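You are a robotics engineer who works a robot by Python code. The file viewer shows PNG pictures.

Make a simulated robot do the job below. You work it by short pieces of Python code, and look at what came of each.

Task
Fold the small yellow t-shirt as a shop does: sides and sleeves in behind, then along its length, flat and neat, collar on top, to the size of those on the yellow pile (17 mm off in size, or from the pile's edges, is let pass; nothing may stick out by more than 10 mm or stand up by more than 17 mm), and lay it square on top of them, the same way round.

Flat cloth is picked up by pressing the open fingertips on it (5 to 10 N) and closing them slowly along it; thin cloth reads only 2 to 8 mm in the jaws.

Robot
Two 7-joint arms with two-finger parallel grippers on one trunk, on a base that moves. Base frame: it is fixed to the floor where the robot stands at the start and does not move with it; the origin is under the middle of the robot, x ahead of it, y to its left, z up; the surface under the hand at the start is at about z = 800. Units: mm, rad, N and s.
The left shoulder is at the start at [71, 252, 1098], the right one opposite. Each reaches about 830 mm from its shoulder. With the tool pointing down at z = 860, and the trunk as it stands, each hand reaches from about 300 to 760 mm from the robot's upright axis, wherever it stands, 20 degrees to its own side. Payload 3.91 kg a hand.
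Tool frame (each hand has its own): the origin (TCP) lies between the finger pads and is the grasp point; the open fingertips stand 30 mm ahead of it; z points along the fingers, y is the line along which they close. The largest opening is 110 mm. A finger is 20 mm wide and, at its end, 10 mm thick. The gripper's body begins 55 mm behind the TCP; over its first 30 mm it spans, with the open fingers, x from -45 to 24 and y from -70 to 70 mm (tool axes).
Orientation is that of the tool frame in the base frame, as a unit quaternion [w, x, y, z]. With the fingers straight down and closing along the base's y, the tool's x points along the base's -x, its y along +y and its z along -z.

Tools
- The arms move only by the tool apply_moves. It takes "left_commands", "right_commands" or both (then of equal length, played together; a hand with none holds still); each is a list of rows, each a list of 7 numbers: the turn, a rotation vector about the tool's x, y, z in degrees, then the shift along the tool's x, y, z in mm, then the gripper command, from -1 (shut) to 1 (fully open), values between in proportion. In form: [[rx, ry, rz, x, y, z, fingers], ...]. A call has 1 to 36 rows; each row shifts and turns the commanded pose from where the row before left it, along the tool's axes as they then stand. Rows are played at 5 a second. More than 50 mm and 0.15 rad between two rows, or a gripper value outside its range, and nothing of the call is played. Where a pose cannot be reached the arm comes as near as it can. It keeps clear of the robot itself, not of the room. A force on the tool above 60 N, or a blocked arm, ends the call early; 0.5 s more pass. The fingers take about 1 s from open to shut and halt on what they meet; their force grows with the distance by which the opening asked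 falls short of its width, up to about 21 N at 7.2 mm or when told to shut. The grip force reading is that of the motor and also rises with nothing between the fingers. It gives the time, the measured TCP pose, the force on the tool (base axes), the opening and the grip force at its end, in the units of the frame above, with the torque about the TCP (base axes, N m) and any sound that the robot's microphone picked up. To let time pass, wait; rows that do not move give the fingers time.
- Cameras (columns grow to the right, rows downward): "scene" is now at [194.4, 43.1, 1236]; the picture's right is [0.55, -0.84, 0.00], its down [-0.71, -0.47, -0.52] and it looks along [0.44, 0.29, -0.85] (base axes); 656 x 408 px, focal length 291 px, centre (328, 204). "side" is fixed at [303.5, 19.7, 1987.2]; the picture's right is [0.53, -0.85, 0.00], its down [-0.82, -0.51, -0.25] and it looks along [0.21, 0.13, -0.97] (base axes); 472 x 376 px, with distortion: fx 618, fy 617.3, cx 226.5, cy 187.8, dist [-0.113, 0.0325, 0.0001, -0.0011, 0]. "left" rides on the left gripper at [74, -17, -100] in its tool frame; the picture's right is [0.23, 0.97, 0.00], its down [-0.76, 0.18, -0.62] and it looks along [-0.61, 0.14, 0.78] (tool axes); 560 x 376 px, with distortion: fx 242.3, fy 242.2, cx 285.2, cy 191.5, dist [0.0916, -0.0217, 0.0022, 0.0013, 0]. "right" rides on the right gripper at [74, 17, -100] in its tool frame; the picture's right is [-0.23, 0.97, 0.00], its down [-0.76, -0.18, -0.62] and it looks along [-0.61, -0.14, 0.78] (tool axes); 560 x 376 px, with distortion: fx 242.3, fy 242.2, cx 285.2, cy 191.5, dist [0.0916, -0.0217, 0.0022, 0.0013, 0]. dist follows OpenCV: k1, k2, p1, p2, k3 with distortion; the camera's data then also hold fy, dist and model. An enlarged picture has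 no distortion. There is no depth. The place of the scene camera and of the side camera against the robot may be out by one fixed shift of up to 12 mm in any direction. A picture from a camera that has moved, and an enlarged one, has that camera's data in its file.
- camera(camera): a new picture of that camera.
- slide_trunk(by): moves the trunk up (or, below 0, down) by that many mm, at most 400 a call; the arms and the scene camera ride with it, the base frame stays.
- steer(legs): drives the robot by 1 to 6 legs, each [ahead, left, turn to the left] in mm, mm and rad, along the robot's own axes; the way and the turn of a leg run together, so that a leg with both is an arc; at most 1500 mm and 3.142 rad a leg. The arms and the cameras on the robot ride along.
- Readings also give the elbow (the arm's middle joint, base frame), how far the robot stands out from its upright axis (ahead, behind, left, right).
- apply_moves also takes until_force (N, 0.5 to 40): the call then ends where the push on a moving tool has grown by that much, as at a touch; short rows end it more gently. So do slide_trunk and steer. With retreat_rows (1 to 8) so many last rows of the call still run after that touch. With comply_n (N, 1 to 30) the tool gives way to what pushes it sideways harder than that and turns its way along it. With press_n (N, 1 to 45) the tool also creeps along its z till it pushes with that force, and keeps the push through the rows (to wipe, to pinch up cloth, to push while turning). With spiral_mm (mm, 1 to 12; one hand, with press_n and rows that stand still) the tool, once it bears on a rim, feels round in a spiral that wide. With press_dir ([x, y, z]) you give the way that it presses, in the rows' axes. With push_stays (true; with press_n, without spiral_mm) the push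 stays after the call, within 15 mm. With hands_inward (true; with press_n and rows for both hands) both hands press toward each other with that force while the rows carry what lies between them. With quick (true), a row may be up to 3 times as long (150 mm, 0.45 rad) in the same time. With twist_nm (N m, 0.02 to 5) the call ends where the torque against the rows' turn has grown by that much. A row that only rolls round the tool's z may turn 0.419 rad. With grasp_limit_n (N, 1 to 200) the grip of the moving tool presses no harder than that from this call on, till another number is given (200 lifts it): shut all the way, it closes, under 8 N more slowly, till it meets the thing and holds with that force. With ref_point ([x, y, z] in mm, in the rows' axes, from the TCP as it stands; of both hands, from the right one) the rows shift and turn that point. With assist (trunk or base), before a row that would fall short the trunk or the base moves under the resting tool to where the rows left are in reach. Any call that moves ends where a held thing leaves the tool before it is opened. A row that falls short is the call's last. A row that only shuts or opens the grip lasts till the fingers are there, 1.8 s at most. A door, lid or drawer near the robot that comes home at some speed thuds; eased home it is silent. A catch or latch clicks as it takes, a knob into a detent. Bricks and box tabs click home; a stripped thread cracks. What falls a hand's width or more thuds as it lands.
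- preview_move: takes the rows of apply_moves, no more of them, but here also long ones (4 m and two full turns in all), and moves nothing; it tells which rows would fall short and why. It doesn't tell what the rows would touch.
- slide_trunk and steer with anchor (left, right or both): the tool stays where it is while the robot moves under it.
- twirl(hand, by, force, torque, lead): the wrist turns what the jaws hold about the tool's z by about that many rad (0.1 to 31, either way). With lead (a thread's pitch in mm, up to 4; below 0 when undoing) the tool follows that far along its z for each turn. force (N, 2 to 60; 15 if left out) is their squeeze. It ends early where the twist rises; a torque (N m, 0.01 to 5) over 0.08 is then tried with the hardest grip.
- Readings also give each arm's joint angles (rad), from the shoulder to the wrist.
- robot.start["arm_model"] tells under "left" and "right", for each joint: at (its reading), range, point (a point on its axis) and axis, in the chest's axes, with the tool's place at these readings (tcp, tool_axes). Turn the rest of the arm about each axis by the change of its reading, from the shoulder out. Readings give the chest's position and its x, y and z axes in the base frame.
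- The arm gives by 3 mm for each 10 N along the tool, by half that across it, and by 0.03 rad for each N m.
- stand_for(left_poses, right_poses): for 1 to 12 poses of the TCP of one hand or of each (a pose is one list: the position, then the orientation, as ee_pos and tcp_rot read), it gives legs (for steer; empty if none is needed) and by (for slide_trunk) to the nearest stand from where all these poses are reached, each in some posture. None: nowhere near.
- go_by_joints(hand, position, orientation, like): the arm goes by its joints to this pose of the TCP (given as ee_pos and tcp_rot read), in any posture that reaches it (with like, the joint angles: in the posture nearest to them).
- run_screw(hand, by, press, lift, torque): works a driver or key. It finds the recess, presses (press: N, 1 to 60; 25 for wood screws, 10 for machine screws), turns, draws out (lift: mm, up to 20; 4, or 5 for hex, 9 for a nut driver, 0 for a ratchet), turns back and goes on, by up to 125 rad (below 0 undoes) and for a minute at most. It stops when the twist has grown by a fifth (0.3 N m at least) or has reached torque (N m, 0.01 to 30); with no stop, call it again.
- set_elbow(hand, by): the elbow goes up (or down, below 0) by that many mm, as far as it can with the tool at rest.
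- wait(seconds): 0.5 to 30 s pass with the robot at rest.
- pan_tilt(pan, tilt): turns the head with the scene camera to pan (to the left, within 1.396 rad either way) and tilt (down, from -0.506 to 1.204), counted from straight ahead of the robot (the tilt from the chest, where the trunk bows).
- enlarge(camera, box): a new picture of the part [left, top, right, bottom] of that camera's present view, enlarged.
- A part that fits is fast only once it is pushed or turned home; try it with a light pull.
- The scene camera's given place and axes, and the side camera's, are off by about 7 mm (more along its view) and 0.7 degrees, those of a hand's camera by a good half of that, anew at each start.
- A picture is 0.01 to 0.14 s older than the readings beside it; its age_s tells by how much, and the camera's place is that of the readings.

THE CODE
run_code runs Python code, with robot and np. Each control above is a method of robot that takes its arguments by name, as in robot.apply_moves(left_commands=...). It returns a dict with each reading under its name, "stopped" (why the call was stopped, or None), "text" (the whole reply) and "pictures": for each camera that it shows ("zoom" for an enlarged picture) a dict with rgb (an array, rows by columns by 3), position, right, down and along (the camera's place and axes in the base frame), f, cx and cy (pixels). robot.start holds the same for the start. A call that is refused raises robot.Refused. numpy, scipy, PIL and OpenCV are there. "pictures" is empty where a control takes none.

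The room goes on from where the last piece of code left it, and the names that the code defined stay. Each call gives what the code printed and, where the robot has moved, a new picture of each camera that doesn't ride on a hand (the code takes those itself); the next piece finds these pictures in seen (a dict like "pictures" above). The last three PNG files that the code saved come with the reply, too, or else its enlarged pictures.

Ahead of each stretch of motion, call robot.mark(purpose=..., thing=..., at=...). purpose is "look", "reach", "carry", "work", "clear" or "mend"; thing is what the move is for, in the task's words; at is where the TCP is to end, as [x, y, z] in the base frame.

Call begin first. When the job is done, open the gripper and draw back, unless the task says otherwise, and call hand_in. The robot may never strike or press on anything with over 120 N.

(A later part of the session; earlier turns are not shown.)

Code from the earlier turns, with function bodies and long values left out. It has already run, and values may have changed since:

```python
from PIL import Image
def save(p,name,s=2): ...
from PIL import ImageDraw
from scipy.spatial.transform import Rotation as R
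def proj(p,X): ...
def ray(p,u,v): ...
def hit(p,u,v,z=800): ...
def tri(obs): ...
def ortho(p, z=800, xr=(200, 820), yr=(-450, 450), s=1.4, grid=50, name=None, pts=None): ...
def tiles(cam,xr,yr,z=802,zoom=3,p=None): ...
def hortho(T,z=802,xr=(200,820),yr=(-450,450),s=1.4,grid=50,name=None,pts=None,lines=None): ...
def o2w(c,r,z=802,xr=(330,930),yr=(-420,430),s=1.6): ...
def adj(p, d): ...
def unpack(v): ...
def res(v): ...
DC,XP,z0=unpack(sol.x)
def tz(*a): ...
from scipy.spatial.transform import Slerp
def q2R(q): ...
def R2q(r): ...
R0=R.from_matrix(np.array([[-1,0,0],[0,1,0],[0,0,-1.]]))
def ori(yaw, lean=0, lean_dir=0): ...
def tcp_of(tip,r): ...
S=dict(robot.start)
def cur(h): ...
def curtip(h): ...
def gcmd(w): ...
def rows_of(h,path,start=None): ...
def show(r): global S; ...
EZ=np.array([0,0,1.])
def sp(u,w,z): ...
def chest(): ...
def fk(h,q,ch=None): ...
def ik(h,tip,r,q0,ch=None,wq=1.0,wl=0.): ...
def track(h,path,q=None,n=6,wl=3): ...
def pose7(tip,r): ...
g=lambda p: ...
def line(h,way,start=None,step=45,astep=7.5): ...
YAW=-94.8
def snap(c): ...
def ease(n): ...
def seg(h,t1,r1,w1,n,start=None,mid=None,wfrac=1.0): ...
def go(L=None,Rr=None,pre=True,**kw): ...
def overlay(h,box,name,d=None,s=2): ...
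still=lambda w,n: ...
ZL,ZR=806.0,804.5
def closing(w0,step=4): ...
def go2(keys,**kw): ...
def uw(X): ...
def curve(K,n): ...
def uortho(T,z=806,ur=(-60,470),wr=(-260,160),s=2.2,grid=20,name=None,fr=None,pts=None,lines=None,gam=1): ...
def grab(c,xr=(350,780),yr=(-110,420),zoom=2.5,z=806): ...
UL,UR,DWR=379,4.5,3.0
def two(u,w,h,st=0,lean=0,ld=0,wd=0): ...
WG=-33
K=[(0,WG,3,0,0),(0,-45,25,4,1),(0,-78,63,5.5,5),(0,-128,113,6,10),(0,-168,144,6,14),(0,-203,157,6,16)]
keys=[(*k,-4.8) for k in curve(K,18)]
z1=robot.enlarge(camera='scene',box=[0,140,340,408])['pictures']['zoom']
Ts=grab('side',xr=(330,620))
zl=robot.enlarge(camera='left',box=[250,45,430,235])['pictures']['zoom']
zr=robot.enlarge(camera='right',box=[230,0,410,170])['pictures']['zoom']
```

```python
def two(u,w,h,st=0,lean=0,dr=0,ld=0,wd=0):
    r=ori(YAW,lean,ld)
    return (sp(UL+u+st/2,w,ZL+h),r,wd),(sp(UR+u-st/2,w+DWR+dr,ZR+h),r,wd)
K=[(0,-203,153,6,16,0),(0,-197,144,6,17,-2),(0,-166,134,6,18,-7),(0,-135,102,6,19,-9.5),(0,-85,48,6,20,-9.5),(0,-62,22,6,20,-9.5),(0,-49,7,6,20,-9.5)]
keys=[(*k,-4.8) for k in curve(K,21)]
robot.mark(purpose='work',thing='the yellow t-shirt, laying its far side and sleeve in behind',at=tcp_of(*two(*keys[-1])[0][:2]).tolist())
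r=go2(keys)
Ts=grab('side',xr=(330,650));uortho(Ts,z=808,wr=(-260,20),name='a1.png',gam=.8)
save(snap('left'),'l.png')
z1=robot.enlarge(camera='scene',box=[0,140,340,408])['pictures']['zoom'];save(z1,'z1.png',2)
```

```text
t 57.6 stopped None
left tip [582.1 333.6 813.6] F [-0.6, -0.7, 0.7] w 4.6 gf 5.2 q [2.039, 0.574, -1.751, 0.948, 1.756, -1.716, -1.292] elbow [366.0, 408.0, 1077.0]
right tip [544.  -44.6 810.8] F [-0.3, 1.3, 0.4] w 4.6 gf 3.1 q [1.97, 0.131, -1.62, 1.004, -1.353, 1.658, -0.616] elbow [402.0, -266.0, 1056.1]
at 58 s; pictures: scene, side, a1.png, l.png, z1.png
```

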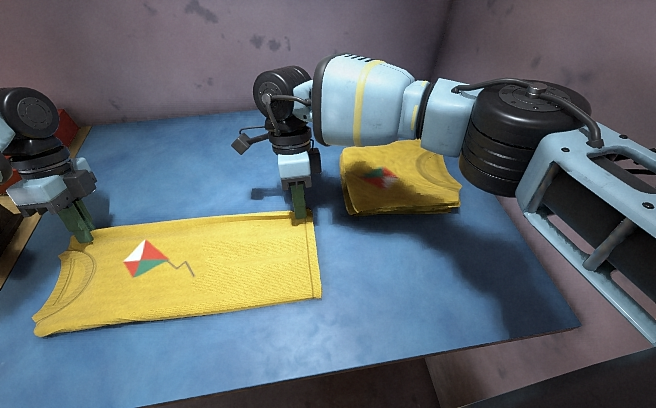

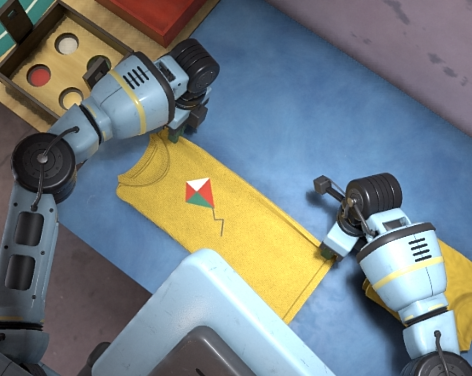

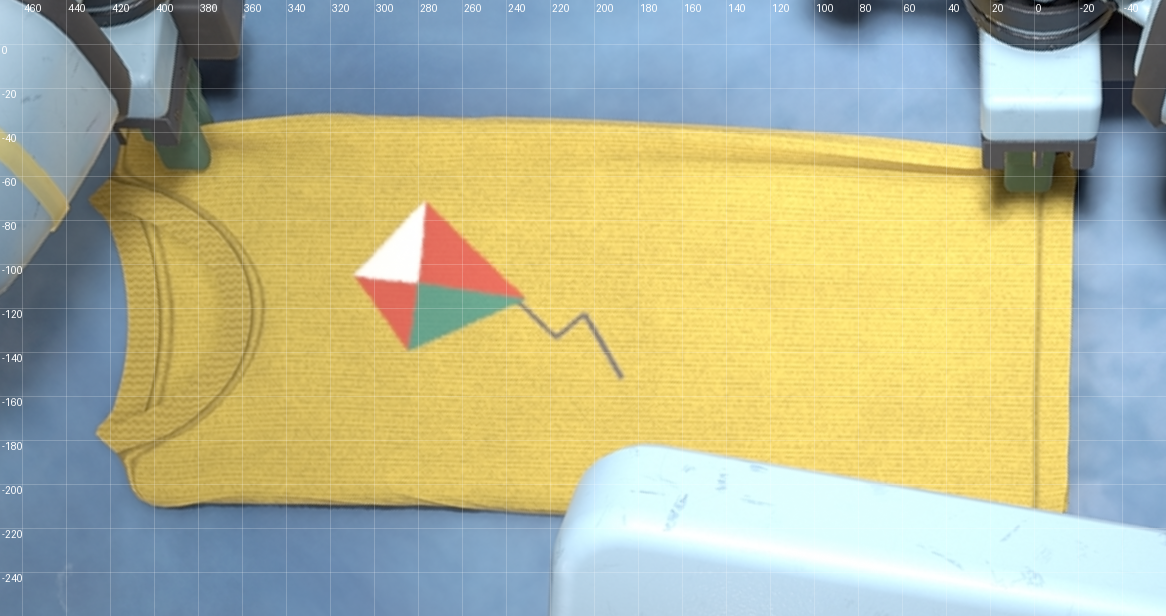

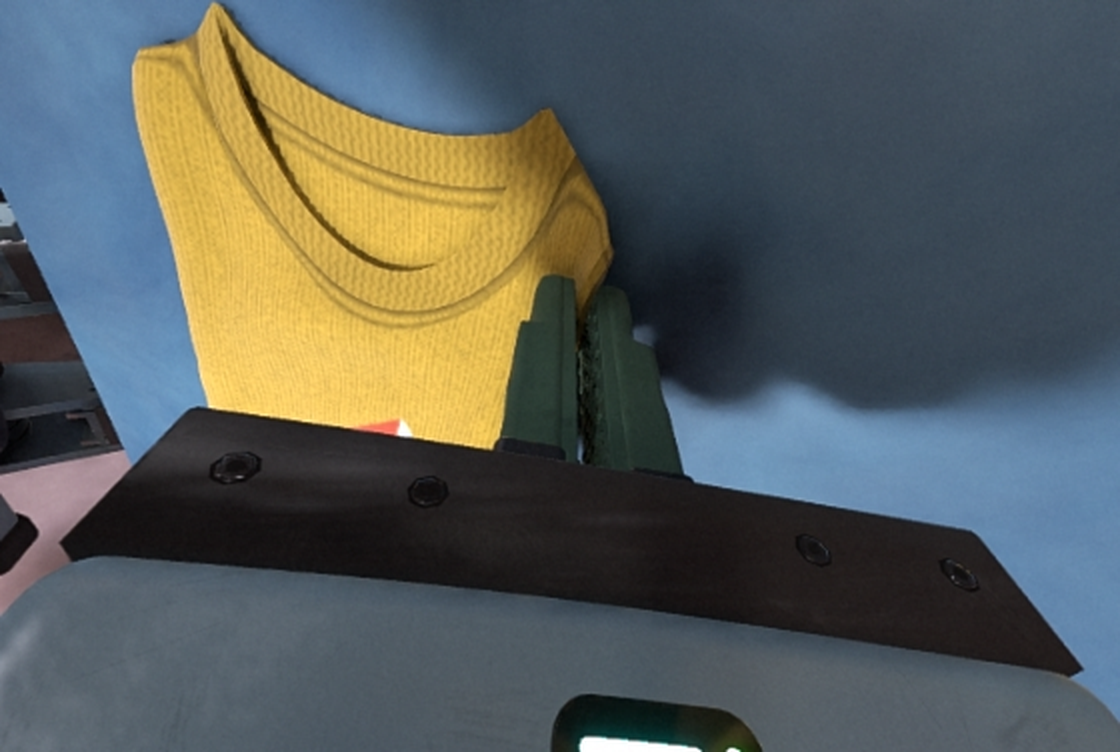

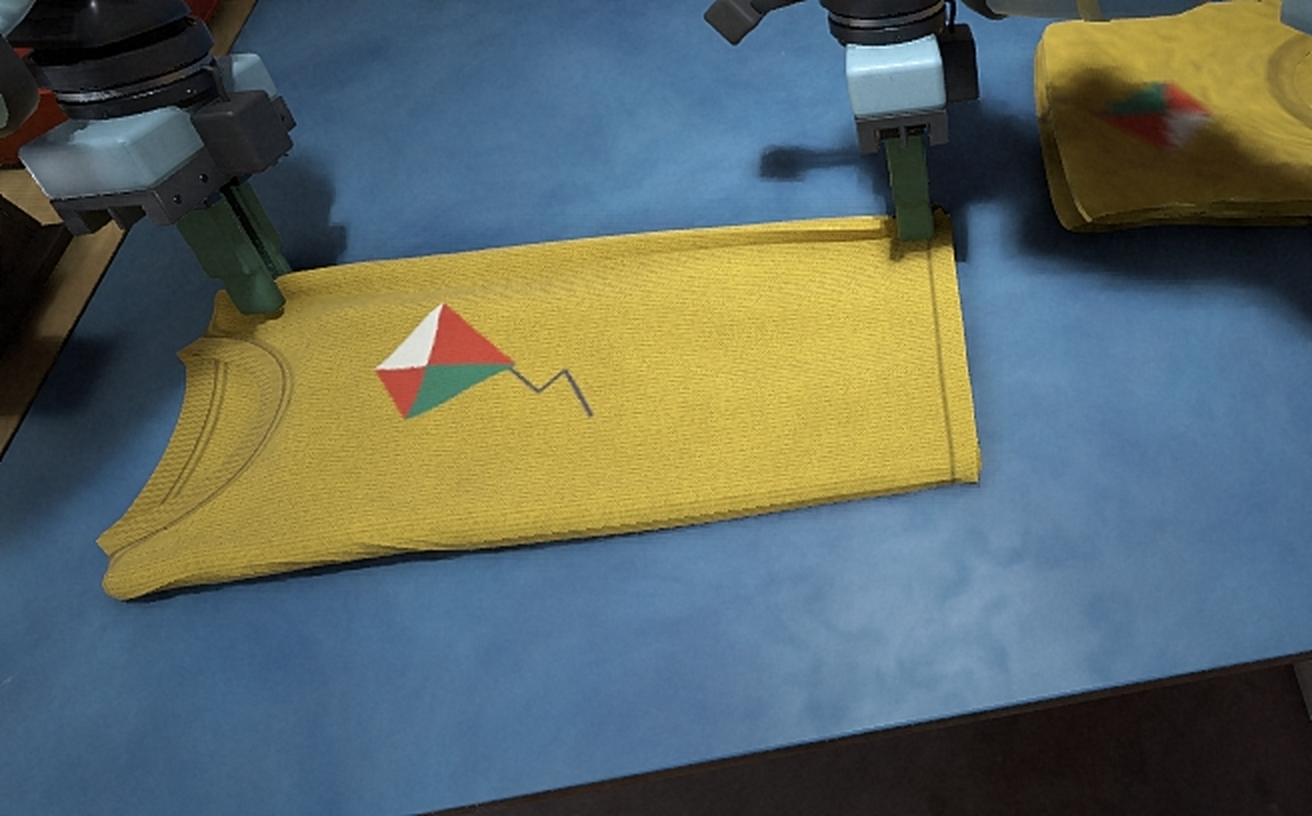

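```python
keys=[(0,-49,7,1,20,-9.5,-4.8,0),(0,-49,8,1,20,-9.5,-4.8,18),(0,-44,9,1,20,-9.5,-4.8,18),(0,-35,12,1,20,-9.5,-4.8,18),(0,-24,20,1,19,-9.5,-4.8,18),(0,-17,35,1,16,-9.5,-4.8,22),(0,-18,55,1,11,-9.5,-4.8,30),(0,-26,78,1,6,-9.5,-4.8,38),(0,-36,98,1,2,-9.5,-4.8,46)]
robot.mark(purpose='clear',thing='the yellow t-shirt, letting go of the far fold',at=tcp_of(*two(*keys[-1])[0][:2]).tolist())
r=go2(keys)
Ts=grab('side',xr=(330,650));uortho(Ts,z=808,wr=(-260,20),name='a1.png',gam=.8)
Tc=grab('scene',xr=(330,650));uortho(Tc,z=808,wr=(-260,20),name='a2.png',gam=.8)
PL3,PR3=snap('left'),snap('right')
Image.fromarray(np.hstack([g(PL3),g(PR3)])).resize((1680,564),Image.LANCZOS).save('a3.png')
```

```text
t 60.1 stopped None
left tip [593.9 330.1 903.7] F [0.3, -0.1, 0.1] w 45.6 gf 0.1 q [2.236, 0.789, -1.728, 1.358, 1.696, -1.566, -1.098] elbow [324.9, 466.8, 1130.0]
right tip [555.9 -43.2 902.5] F [-0.3, 0.0, -0.1] w 45.6 gf 0.1 q [2.171, 0.258, -1.616, 1.375, -1.464, 1.564, -0.37] elbow [400.1, -308.1, 1123.0]
at 60 s; pictures: scene, side, a1.png, a2.png, a3.png
```

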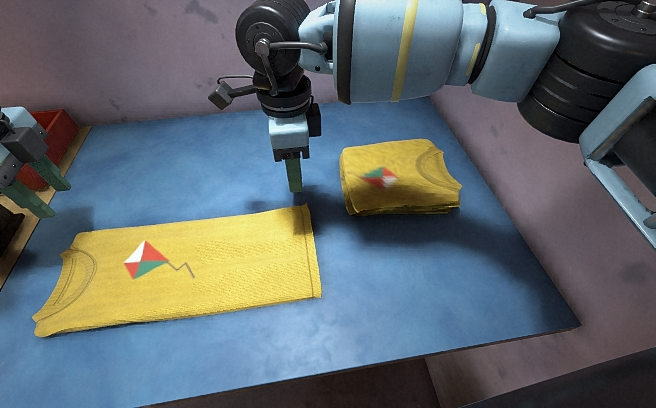

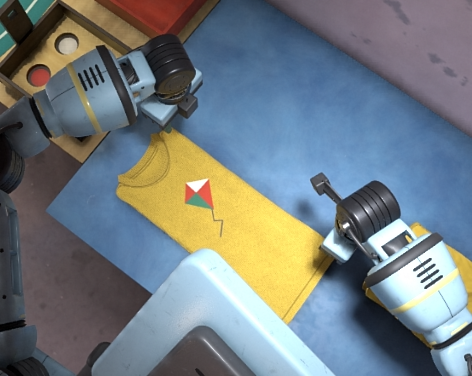

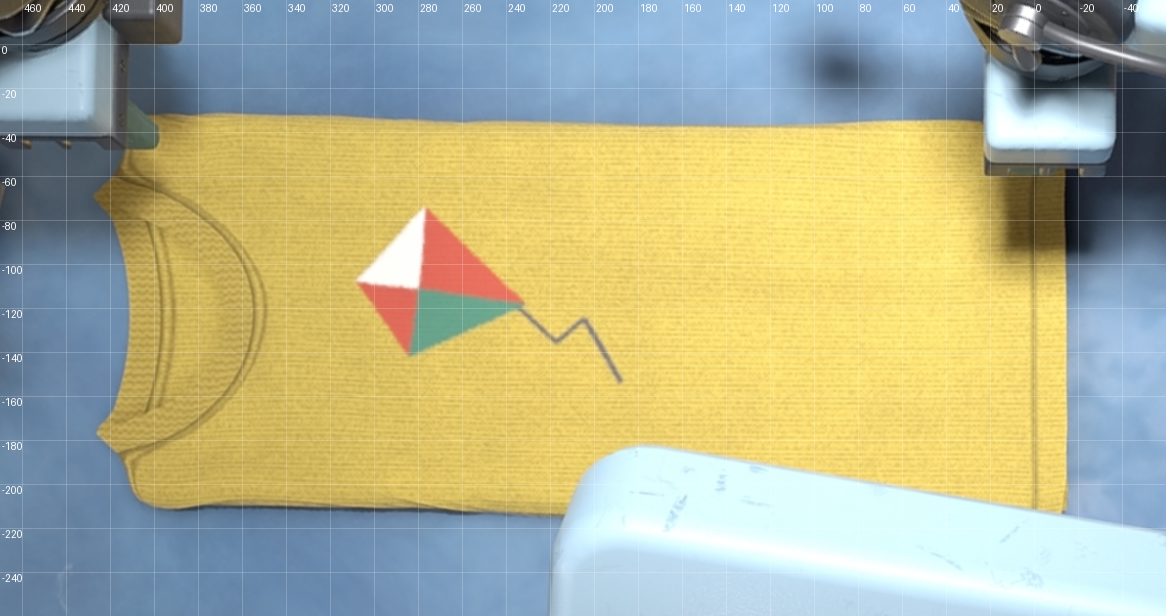

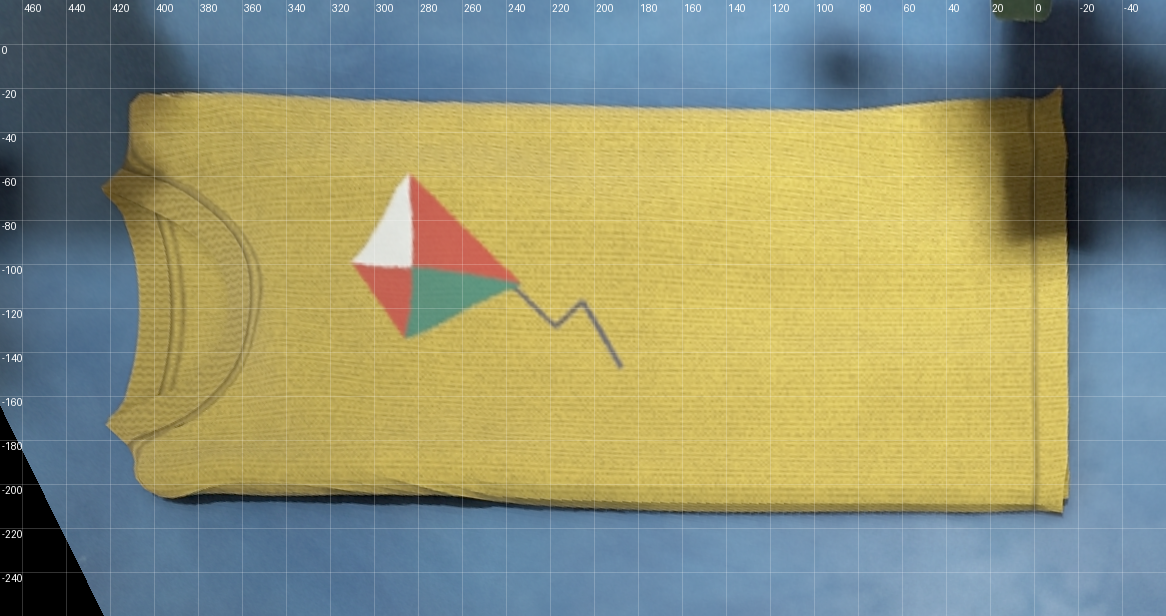

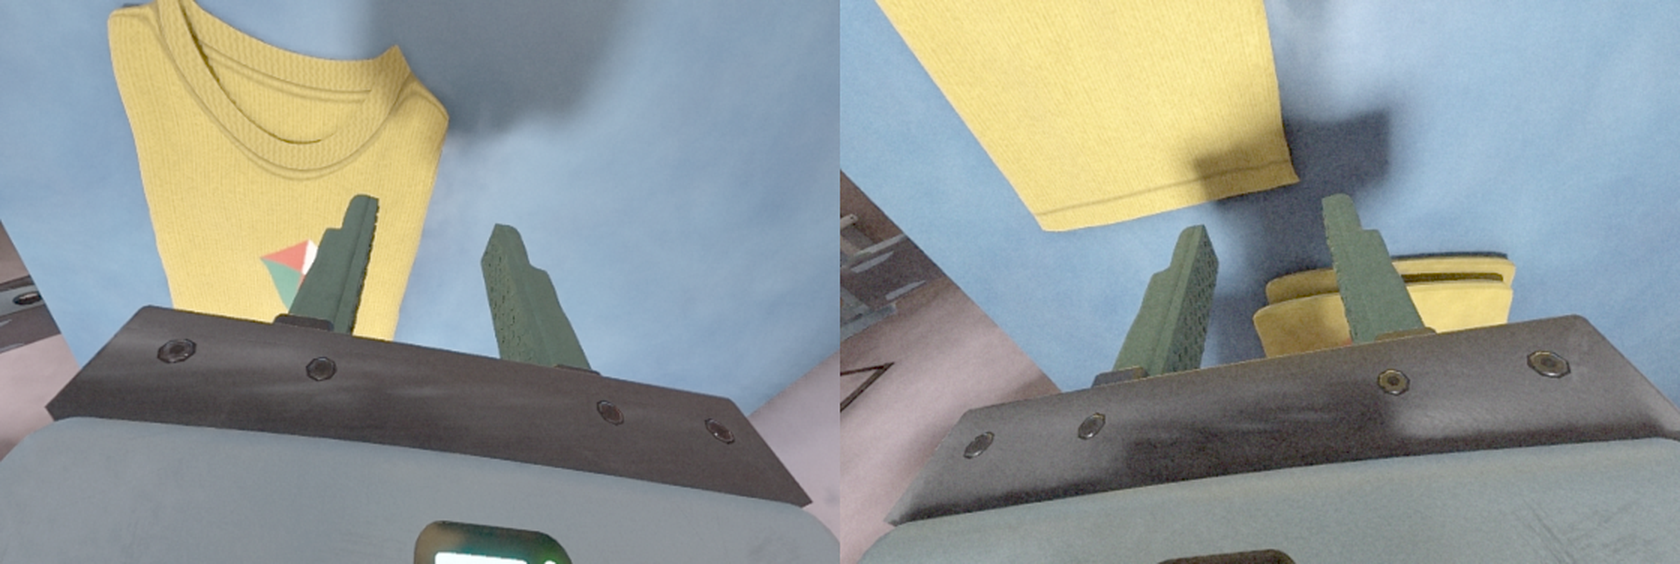

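```python
def ray_from_uo(T0_,c,r,z=808,ur=(-60,470),wr=(-260,20),s=2.2):
    X=sp(ur[1]-c/s,wr[1]-r/s,z);o=T0_['position'];d=X-o;return o,d/np.linalg.norm(d)
def trir(rs):
    A=np.zeros((3,3));b=np.zeros(3)
    for o,d in rs: M=np.eye(3)-np.outer(d,d);A+=M;b+=M@o
    X=np.linalg.solve(A,b);return X,np.linalg.norm(np.cross(X-rs[0][0],rs[0][1]))
oc=dict(position=Tc[0]['position']-np.array([3.7,-1.5,0]))
def rc(c,r):
    o,d=ray_from_uo(Tc[0],c,r);return o-np.array([3.7,-1.5,0]),d
for n,a,b in[('kite far',(426,207),(409,174)),('kite top',(356,283),(352,263)),('kite c',(418,289),(413,267)),('kite near',(410,356),(405,338)),('kite bot',(525,303),(521,284)),('t1',(556,341),(556,326)),('t2',(584,319),(582,302)),('te',(621,381),(621,367)),('collar near',(96,433),(106,425)),('collar far',(94,196),(101,188)),('neck',(266,310),(262,293))]:
    X,e=trir([ray_from_uo(Ts[0],*a),rc(*b)]);print(n,uw(X),round(e,1))
z1=robot.enlarge(camera='scene',box=[20,200,220,345])['pictures']['zoom'];save(g(z1),'z1.png',2)
zl=robot.enlarge(camera='left',box=[60,0,330,230])['pictures']['zoom'];save(zl,'l.png',2)
```

```text
kite far [272.2 -78.  828.6] 0.2
kite top [ 305.7 -109.5  816.8] 0.8
kite c [ 277.3 -112.5  818.8] 0.9
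kite near [ 281.6 -142.8  817. ] 0.4
kite bot [ 229.6 -119.   817.6] 0.4
t1 [ 216.1 -135.5  813.6] 0.5
t2 [ 203.2 -126.   816. ] 0.3
te [ 186.8 -153.7  813.5] 0.3
collar near [ 427.3 -175.7  803.9] 0.8
collar far [427.6 -68.3 806. ] 0.6
neck [ 347.  -121.6  814.9] 0.5
at 60 s; pictures: z1.png, l.png
```

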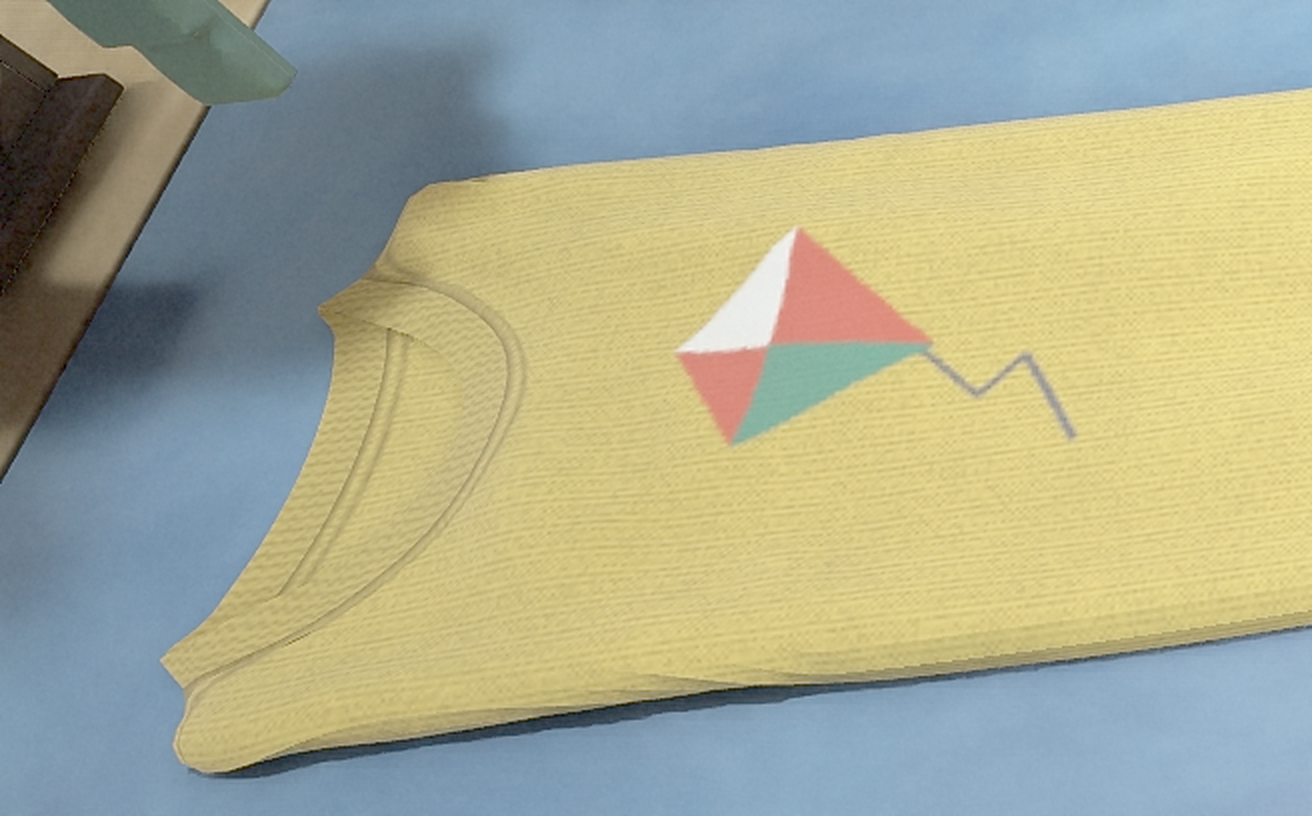

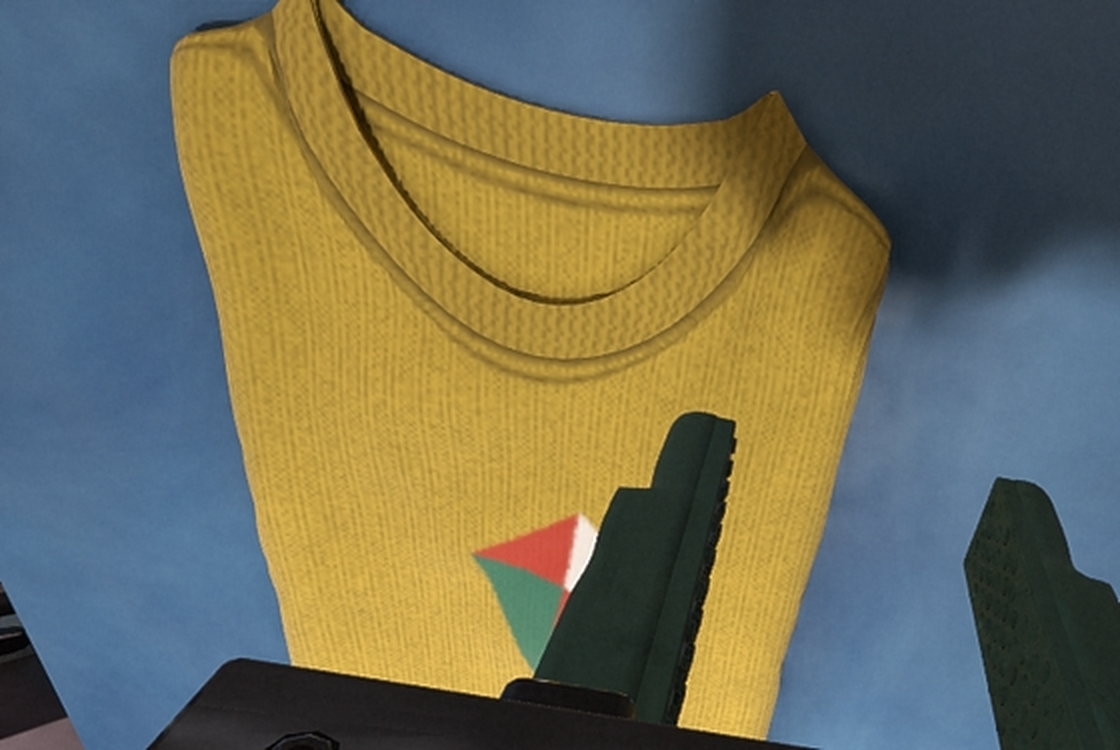

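```python
def frame(yaw,lean,tilt):
    # yaw of both hands; lean: wrist toward the hem half (deg); tilt: wrist toward the hand's camera side (deg)
    return R.from_euler('z',yaw,degrees=True)*R.from_euler('x',-lean,degrees=True)*R.from_euler('y',-tilt,degrees=True)*R0
def pair(c,yaw,D,leanL=0,leanR=None,tL=10,tR=0,wd=0,dzL=0):
    leanR=leanL if leanR is None else leanR
    e=R.from_euler('z',yaw,degrees=True).apply([-1,0,0]);c=np.asarray(c,float)
    return (c+e*D/2+dzL*EZ,frame(yaw,leanL,tL),wd),(c-e*D/2,frame(yaw,leanR,tR),wd)
print(frame(-5,30,0).apply([0,0,-1]),frame(-185,0,10).apply([0,0,-1]))
UM=197;C3=sp(UM,-125.3,812);Y3=-185.3
def prev(ps):
    return robot.preview_move(left_commands=rows_of('left',[p[0] for p in ps]),right_commands=rows_of('right',[p[1] for p in ps]))['text']
for D in(143,148):
  for tL,tR in[(0,0),(5,0),(8,0),(11,0),(14,0),(8,-5),(12,-5)]:
    a,b=pair(C3+60*EZ,Y3,D,tL=tL,tR=tR,wd=54)
    ps=list(zip(seg('left',*a,14),seg('right',*b,14,mid=[440,0,900])))+[pair(C3,Y3,D,tL=tL,tR=tR,wd=54)]
    print(D,tL,tR,prev(ps)[:260])
```

```text
[0.044 0.498 0.866] [ 0.173 -0.015  0.985]
143 0 0 every row is in reach
143 5 0 every row is in reach
143 8 0 every row is in reach
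143 11 0 every row is in reach
143 14 0 every row is in reach
143 8 -5 every row is in reach
143 12 -5 every row is in reach
148 0 0 every row is in reach
148 5 0 every row is in reach
148 8 0 every row is in reach
148 11 0 every row is in reach
148 14 0 every row is in reach
148 8 -5 every row is in reach
148 12 -5 every row is in reach
at 60 s; pictures: scene, side
```

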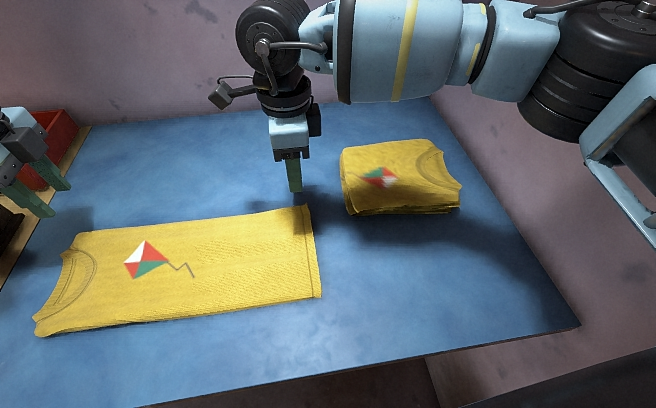

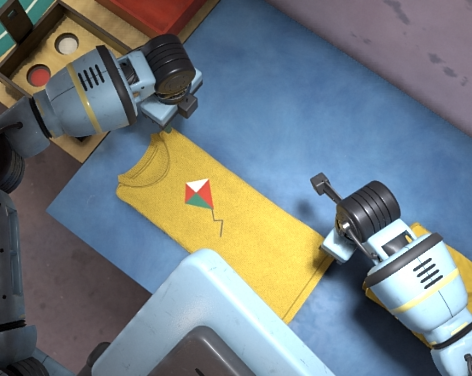

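```python
for D in(135,120,100,60):
    a,b=pair(sp(UM,-197+D/2,870),Y3,D,tL=0,tR=0,wd=54)
    ps=list(zip(seg('left',*a,14),seg('right',*b,14,mid=[440,0,900])))
    print(D,prev(ps)[:300])
zs=robot.enlarge(camera='scene',box=[190,0,390,200])['pictures']['zoom'];Zs=adj(zs,DC['scene']);Zs['position']=Zs['position']-np.array([3.7,-1.5,0])
I=Image.fromarray(g(zs)).resize((1312,816),Image.LANCZOS);D_=ImageDraw.Draw(I);p,r_=cur('right')
for x in range(-80,121,20):
    D_.line([tuple((a+.5)*2) for a in proj(Zs,np.array([p+r_.apply([x,0,z]) for z in(30,-240)]))],fill=(255,0,0));D_.text(tuple(proj(Zs,p+r_.apply([x,0,30]))*2),str(x),fill=(255,255,255))
for z in range(-240,31,30):
    D_.line([tuple((a+.5)*2) for a in proj(Zs,np.array([p+r_.apply([x,0,z]) for x in(-80,120)]))],fill=(255,0,0));D_.text(tuple(proj(Zs,p+r_.apply([-82,0,z]))*2),str(z),fill=(255,255,255))
I.save('z1.png')
```

```text
135 every row is in reach
120 every row is in reach
100 left hand would fall short: row 14 (row 14: the arm would meet the other arm; short by 8.0 mm and 0.07 rad; another posture of the arm reaches the last pose; with assist the robot looks for a place from which the rows are in reach)
right hand would fall short: row 14 (row 14: the arm would meet the 
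60 left hand would fall short: row 13 (row 13: the arm would meet the other arm; short by 7.0 mm and 0.052 rad; another posture of the arm reaches the last pose; with assist the robot looks for a place from which the rows are in reach)
right hand would fall short: row 13 (row 13: the arm would meet the
at 60 s; pictures: scene, side, z1.png
```

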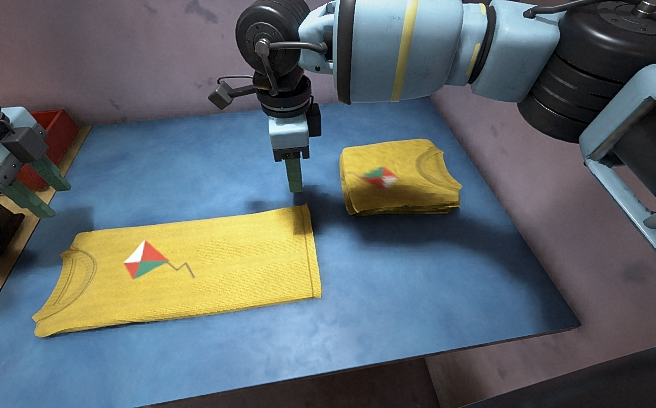

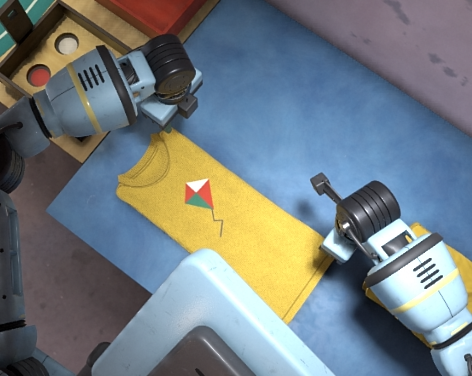

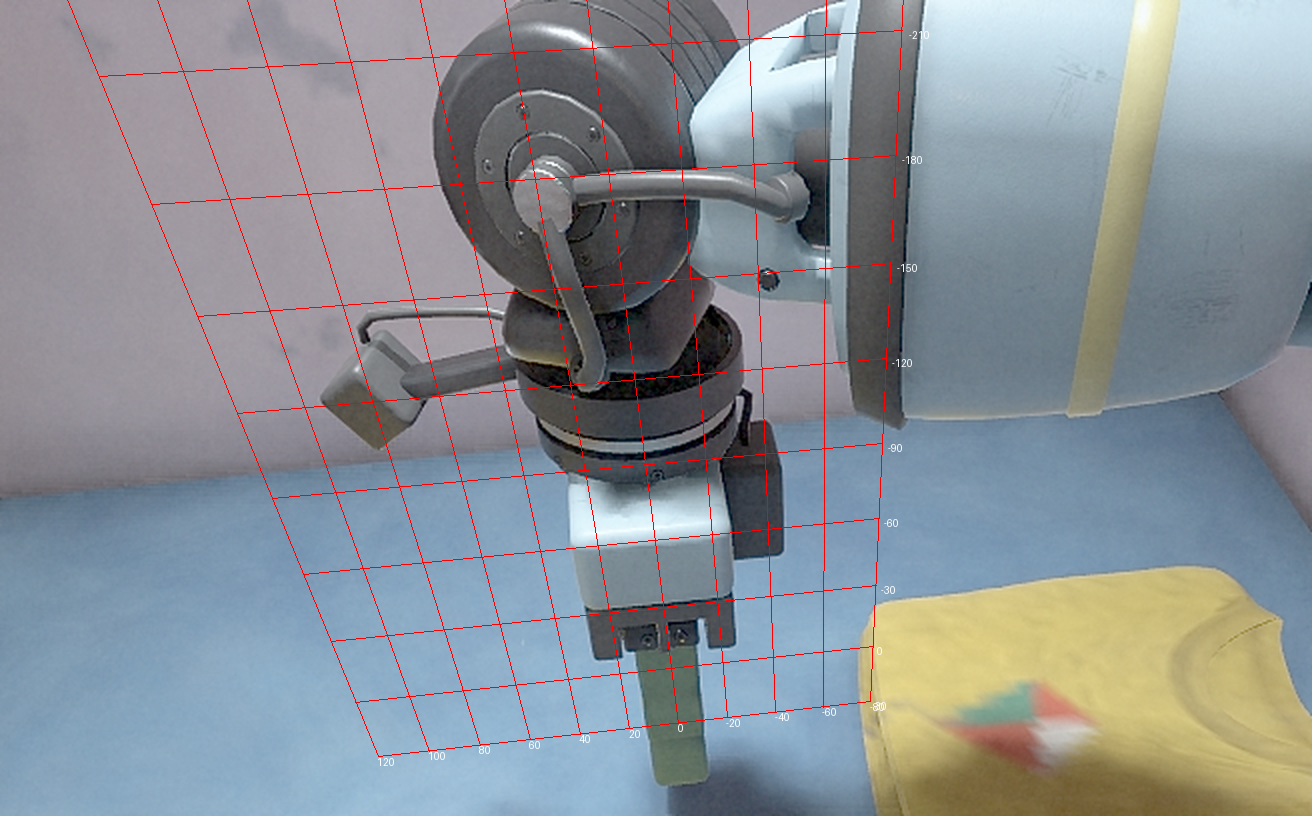

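```python
D3=145;TL=6
a6=np.radians(6);PB=np.array([np.sin(a6),np.cos(a6),0]);PA=np.array([np.cos(a6),-np.sin(a6),0])
def pp(b,a,z): return a*PA+b*PB+z*EZ
keys=[(C3+60*EZ,Y3,0,0),(C3,Y3,0,0),([490,145,1045],Y3,0,0),([485,130,1050],-140,0,0),([480,95,1050],-95,0,0),([485,20,1050],-50,10,10),([500,-100,1050],-15,30,30),([535,-230,1050],-6,50,50),
 (pp(-270,605,1045),-6,65,65),(pp(-290,605,1045),-6,65,65),(pp(-200,605,950),-6,48,48),(pp(-97,605,848),-6,25,25),(pp(-70,605,870),-6,20,20)]
ps=[pair(c,y,D3,l1,l2,tL=TL,wd=0) for c,y,l1,l2 in keys]
print(prev(ps))
def track2(h,path,n=5):
    q=np.array(S[h+'_joint angles']);t0,r0=curtip(h),cur(h)[1]
    for t1,r1,*_ in path:
        sl=Slerp([0,1],R.concatenate([r0,r1]))
        for a in np.linspace(0,1,n+1)[1:]: q,e=ik(h,t0+(t1-t0)*a,sl(a),q,wl=1)
        pts=fk(h,q)[2];el=pts[3];print(h,t1.round(0),'err %.1f'%e,q.round(2),'elbow',el.round(0),'wrist',pts[5].round(0),'wall gap %.0f'%(el[1]+397+.088*el[0]));t0,r0=t1,r1
track2('left',[p[0] for p in ps]);track2('right',[p[1] for p in ps])
```

```text
left hand would fall short: row 9 (row 9: the arm would meet the other arm; short by 26.0 mm and 0.07 rad; the last pose is in reach with the trunk moved by -250.0 mm; with assist the robot looks for a place from which the rows are in reach)
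right hand would fall short: row 3, 4, 9 (row 3: the arm would meet the robot's body; short by 67.0 mm and 0.0 rad; another posture of the arm reaches the last pose; with assist the robot looks for a place from which the rows are in reach)
left [562. 149. 872.] err 0.0 [ 2.19  0.47 -1.74  1.42  1.75 -1.53 -2.3 ] elbow [ 381.  376. 1122.] wrist [ 585.  147. 1091.] wall gap 806
left [562. 149. 812.] err 0.0 [ 2.09  0.45 -1.78  1.4   1.69 -1.44 -2.31] elbow [ 383.  372. 1092.] wrist [ 585.  147. 1031.] wall gap 803
left [ 562.  138. 1045.] err 0.0 [ 2.52  0.38 -1.76  1.26  2.03 -1.74 -2.37] elbow [ 365.  349. 1224.] wrist [ 585.  136. 1264.] wall gap 778
left [ 541.  177. 1050.] err 0.0 [ 2.57  0.56 -1.79  1.45  2.07 -1.66 -1.57] elbow [ 338.  404. 1229.] wrist [ 558.  191. 1269.] wall gap 831
left [ 486.  167. 1050.] err 0.0 [ 2.56  0.7  -1.67  1.76  2.02 -1.61 -0.59] elbow [ 318.  442. 1219.] wrist [ 488.  190. 1269.] wall gap 867
left [ 438.   76. 1050.] err 0.0 [ 2.5   0.56 -1.56  1.83  2.08 -1.52  0.44] elbow [ 345.  403. 1217.] wrist [ 453.  118. 1265.] wall gap 830
left [ 430.  -81. 1050.] err 0.0 [ 2.36  0.32 -1.45  1.78  1.93 -1.19  1.25] elbow [ 384.  330. 1186.] wrist [ 436.   30. 1239.] wall gap 761
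left [ 463. -222. 1050.] err 0.0 [ 2.19  0.07 -1.41  1.54  1.71 -0.87  1.42] elbow [ 403.  245. 1135.] wrist [ 457.  -53. 1191.] wall gap 678
left [ 501. -324. 1045.] err 0.0 [ 2.04 -0.19 -1.36  1.14  1.8  -0.66  1.11] elbow [ 392.  161. 1087.] wrist [ 499. -125. 1137.] wall gap 592
left [ 499. -344. 1045.] err 0.0 [ 2.1  -0.25 -1.44  1.06  1.93 -0.61  1.06] elbow [ 386.  142. 1103.] wrist [ 497. -144. 1137.] wall gap 573
left [ 509. -255.  950.] err 0.0 [ 2.1  -0.06 -1.59  1.27  1.81 -0.73  1.17] elbow [ 401.  201. 1101.] wrist [ 503.  -90. 1096.] wall gap 633
left [ 519. -152.  848.] err 0.0 [ 2.09  0.02 -1.73  1.35  1.66 -0.97  1.23] elbow [ 405.  230. 1093.] wrist [ 506.  -58. 1046.] wall gap 662
left [ 522. -125.  870.] err 0.0 [ 2.12  0.06 -1.67  1.39  1.63 -1.12  1.24] elbow [ 405.  242. 1103.] wrist [ 507.  -48. 1076.] wall gap 674
right [418. 162. 872.] err 0.0 [ 2.19 -0.24 -1.7   1.33 -1.44  1.45  1.66] elbow [ 386. -142. 1126.] wrist [ 418.  163. 1092.] wall gap 288
right [418. 162. 812.] err 0.0 [ 2.01 -0.25 -1.69  1.31 -1.62  1.45  1.66] elbow [ 385. -142. 1070.] wrist [ 418.  163. 1032.] wall gap 289
right [ 418.  152. 1045.] err 0.0 [ 2.51 -0.22 -1.53  1.23 -1.17  1.65  1.57] elbow [ 362. -149. 1228.] wrist [ 418.  152. 1265.] wall gap 279
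right [ 429.   83. 1050.] err 0.0 [ 2.53 -0.01 -1.56  1.45 -1.14  1.63  0.77] elbow [ 372. -218. 1239.] wrist [ 429.   83. 1270.] wall gap 211
right [ 474.   23. 1050.] err 0.0 [ 2.52  0.14 -1.61  1.46 -1.15  1.64 -0.15] elbow [ 375. -268. 1237.] wrist [ 474.   23. 1270.] wall gap 162
right [ 532.  -36. 1050.] err 0.0 [ 2.57  0.09 -1.83  1.14 -1.01  1.76 -1.27] elbow [ 372. -254. 1245.] wrist [ 561.  -11. 1267.] wall gap 176
right [ 570. -119. 1050.] err 0.0 [ 2.64 -0.05 -2.2   0.95 -1.02  1.9  -2.14] elbow [ 363. -211. 1256.] wrist [ 598.  -13. 1241.] wall gap 218
right [ 607. -238. 1050.] err 0.0 [ 2.61  0.02 -2.35  1.   -1.34  1.93 -2.43] elbow [ 371. -238. 1245.] wrist [ 625.  -70. 1191.] wall gap 192
right [ 646. -339. 1045.] err 0.0 [ 2.46  0.1  -2.39  0.86 -1.7   1.95 -2.61] elbow [ 390. -264. 1198.] wrist [ 666. -141. 1138.] wall gap 168
right [ 643. -359. 1045.] err 0.0 [ 2.47  0.15 -2.38  0.91 -1.74  1.95 -2.61] elbow [ 388. -282. 1201.] wrist [ 664. -161. 1138.] wall gap 149
right [ 653. -270.  950.] err 0.0 [ 2.32  0.05 -2.23  0.77 -1.59  1.85 -2.49] elbow [ 400. -246. 1155.] wrist [ 670. -107. 1097.] wall gap 186
right [ 664. -167.  848.] err 0.0 [ 2.12 -0.03 -1.98  0.59 -1.54  1.65 -2.44] elbow [ 403. -216. 1097.] wrist [ 673.  -75. 1047.] wall gap 217
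right [ 666. -140.  870.] err 0.0 [ 2.15 -0.05 -1.91  0.56 -1.52  1.66 -2.46] elbow [ 402. -208. 1107.] wrist [ 674.  -66. 1077.] wall gap 224
at 60 s; pictures: scene, side
```

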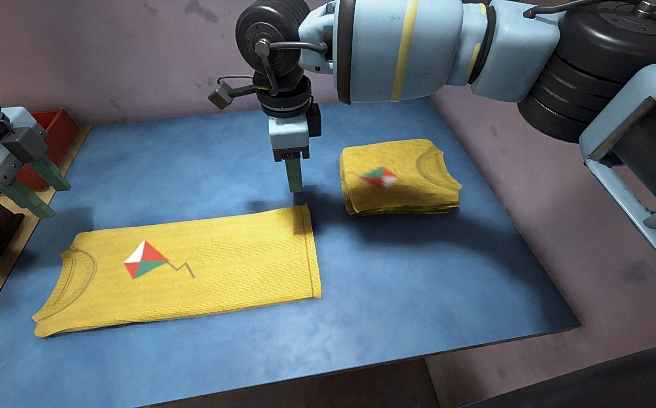

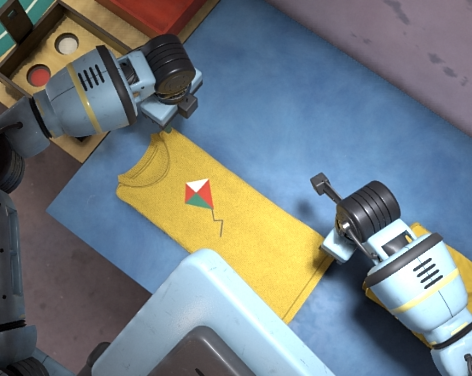

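```python
def mk(keys): return [pair(c,y,D3,l1,l2,tL=t1,tR=t2,wd=0) for c,y,l1,l2,t1,t2 in keys]
head=[(C3+60*EZ,Y3,0,0,6,0),(C3,Y3,0,0,6,0)]
print('LIFT')
for c,l in[([490,145,1040],15),([490,145,1040],30),([520,130,1040],0),([520,130,1040],15),([510,100,1040],10)]:
    k=head+[(c,Y3,l,l,6,0),([510,110,1050],-140,l,l,6,0),([500,80,1050],-95,l,l,6,0),([490,20,1050],-50,20,10,6,0),([500,-100,1050],-15,35,15,6,0)]
    print(c,l,prev(mk(k))[:200])
print('DRAPE')
base=head+[([510,120,1040],Y3,15,15,6,0),([510,110,1050],-140,15,15,6,0),([500,80,1050],-95,15,15,6,0),([490,20,1050],-50,20,10,6,0),([500,-100,1050],-15,35,15,6,0)]
for lL,lR,t1,t2 in[(65,45,6,0),(65,35,6,0),(65,25,6,0),(70,35,15,0),(70,45,15,0),(70,25,15,0),(75,40,25,0),(75,50,25,-8)]:
    k=base+[([535,-230,1050],-6,lL*.8,lR*.8,t1,t2),(pp(-250,605,1045),-6,lL,lR,t1,t2),(pp(-270,605,1040),-6,lL,lR,t1,t2),(pp(-290,605,1030),-6,lL,lR,t1,t2),(pp(-200,605,950),-6,(lL+35)/2,(lR+25)/2,(t1+6)/2,t2/2),(pp(-97,605,848),-6,35,25,6,0),(pp(-70,605,870),-6,30,20,6,0)]
    t=prev(mk(k));print(lL,lR,t1,t2,' | '.join(x[:130] for x in t.split('\n')))
```

```text
LIFT
[490, 145, 1040] 15 every row is in reach
[490, 145, 1040] 30 every row is in reach
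[520, 130, 1040] 0 right hand would fall short: row 3 (row 3: the arm would meet the robot's body; short by 12.0 mm and 0.0 rad; another posture of the arm reaches the last pose; with assist the robot looks for a place 
[520, 130, 1040] 15 every row is in reach
[510, 100, 1040] 10 every row is in reach
DRAPE
65 45 6 0 every row is in reach
65 35 6 0 every row is in reach
65 25 6 0 every row is in reach
70 35 15 0 left hand would fall short: row 11 (row 11: the arm would meet the robot's body; short by 10.0 mm and 0.0 rad; the last pose is in
70 45 15 0 left hand would fall short: row 11 (row 11: the arm would meet the robot's body; short by 10.0 mm and 0.0 rad; the last pose is in
70 25 15 0 left hand would fall short: row 11 (row 11: the arm would meet the robot's body; short by 10.0 mm and 0.0 rad; the last pose is in
75 40 25 0 left hand would fall short: row 8, 9, 10, 11, 12 (row 8: the arm would meet the robot's body; short by 7.0 mm and 0.035 rad; the l
75 50 25 -8 left hand would fall short: row 8 (row 8: the arm would meet the robot's body; short by 7.0 mm and 0.035 rad; the last pose is in
at 60 s; pictures: scene, side
```

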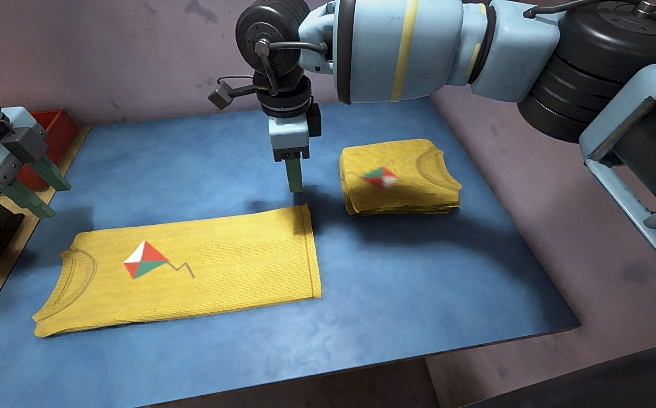

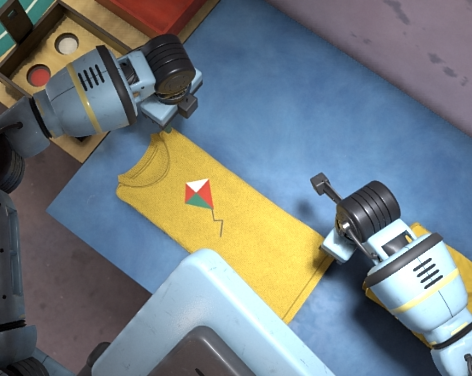

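```python
a,b=pair(C3+45*EZ,Y3,D3,tL=TL,wd=54)
robot.mark(purpose='reach',thing='the yellow t-shirt, both ends of its middle fold line',at=tcp_of(a[0]-48*EZ,a[1]).tolist())
r=go(seg('left',*a,15,mid=[590,210,905]),seg('right',*b,15,mid=[450,30,905]))
PL4,PR4=snap('left'),snap('right')
Image.fromarray(np.hstack([g(PL4),g(PR4)])).resize((1680,564),Image.LANCZOS).save('a3.png')
tl=[tuple(uw(curtip('left'))[:2]),tuple(uw(curtip('right'))[:2])]
uortho([adj(PL4,DC['left'])],z=812,wr=(-260,20),name='a1.png',gam=.7,pts=tl);uortho([adj(PR4,DC['right'])],z=812,wr=(-260,20),name='a2.png',gam=.7,pts=tl)
```

```text
t 63.6 stopped None
left tip [562.7 148.5 856.3] F [0.1, 0.0, 0.1] w 54.8 gf 0.1 q [2.11, 0.471, -1.669, 1.417, 1.677, -1.552, -2.286] elbow [381.0, 377.1, 1101.0]
right tip [416.7 161.7 856.9] F [-0.3, 0.0, 0.1] w 54.5 gf 0.2 q [2.145, -0.244, -1.693, 1.33, -1.484, 1.456, 1.655] elbow [387.0, -142.9, 1110.9]
at 64 s; pictures: scene, side, a3.png, a1.png, a2.png
```

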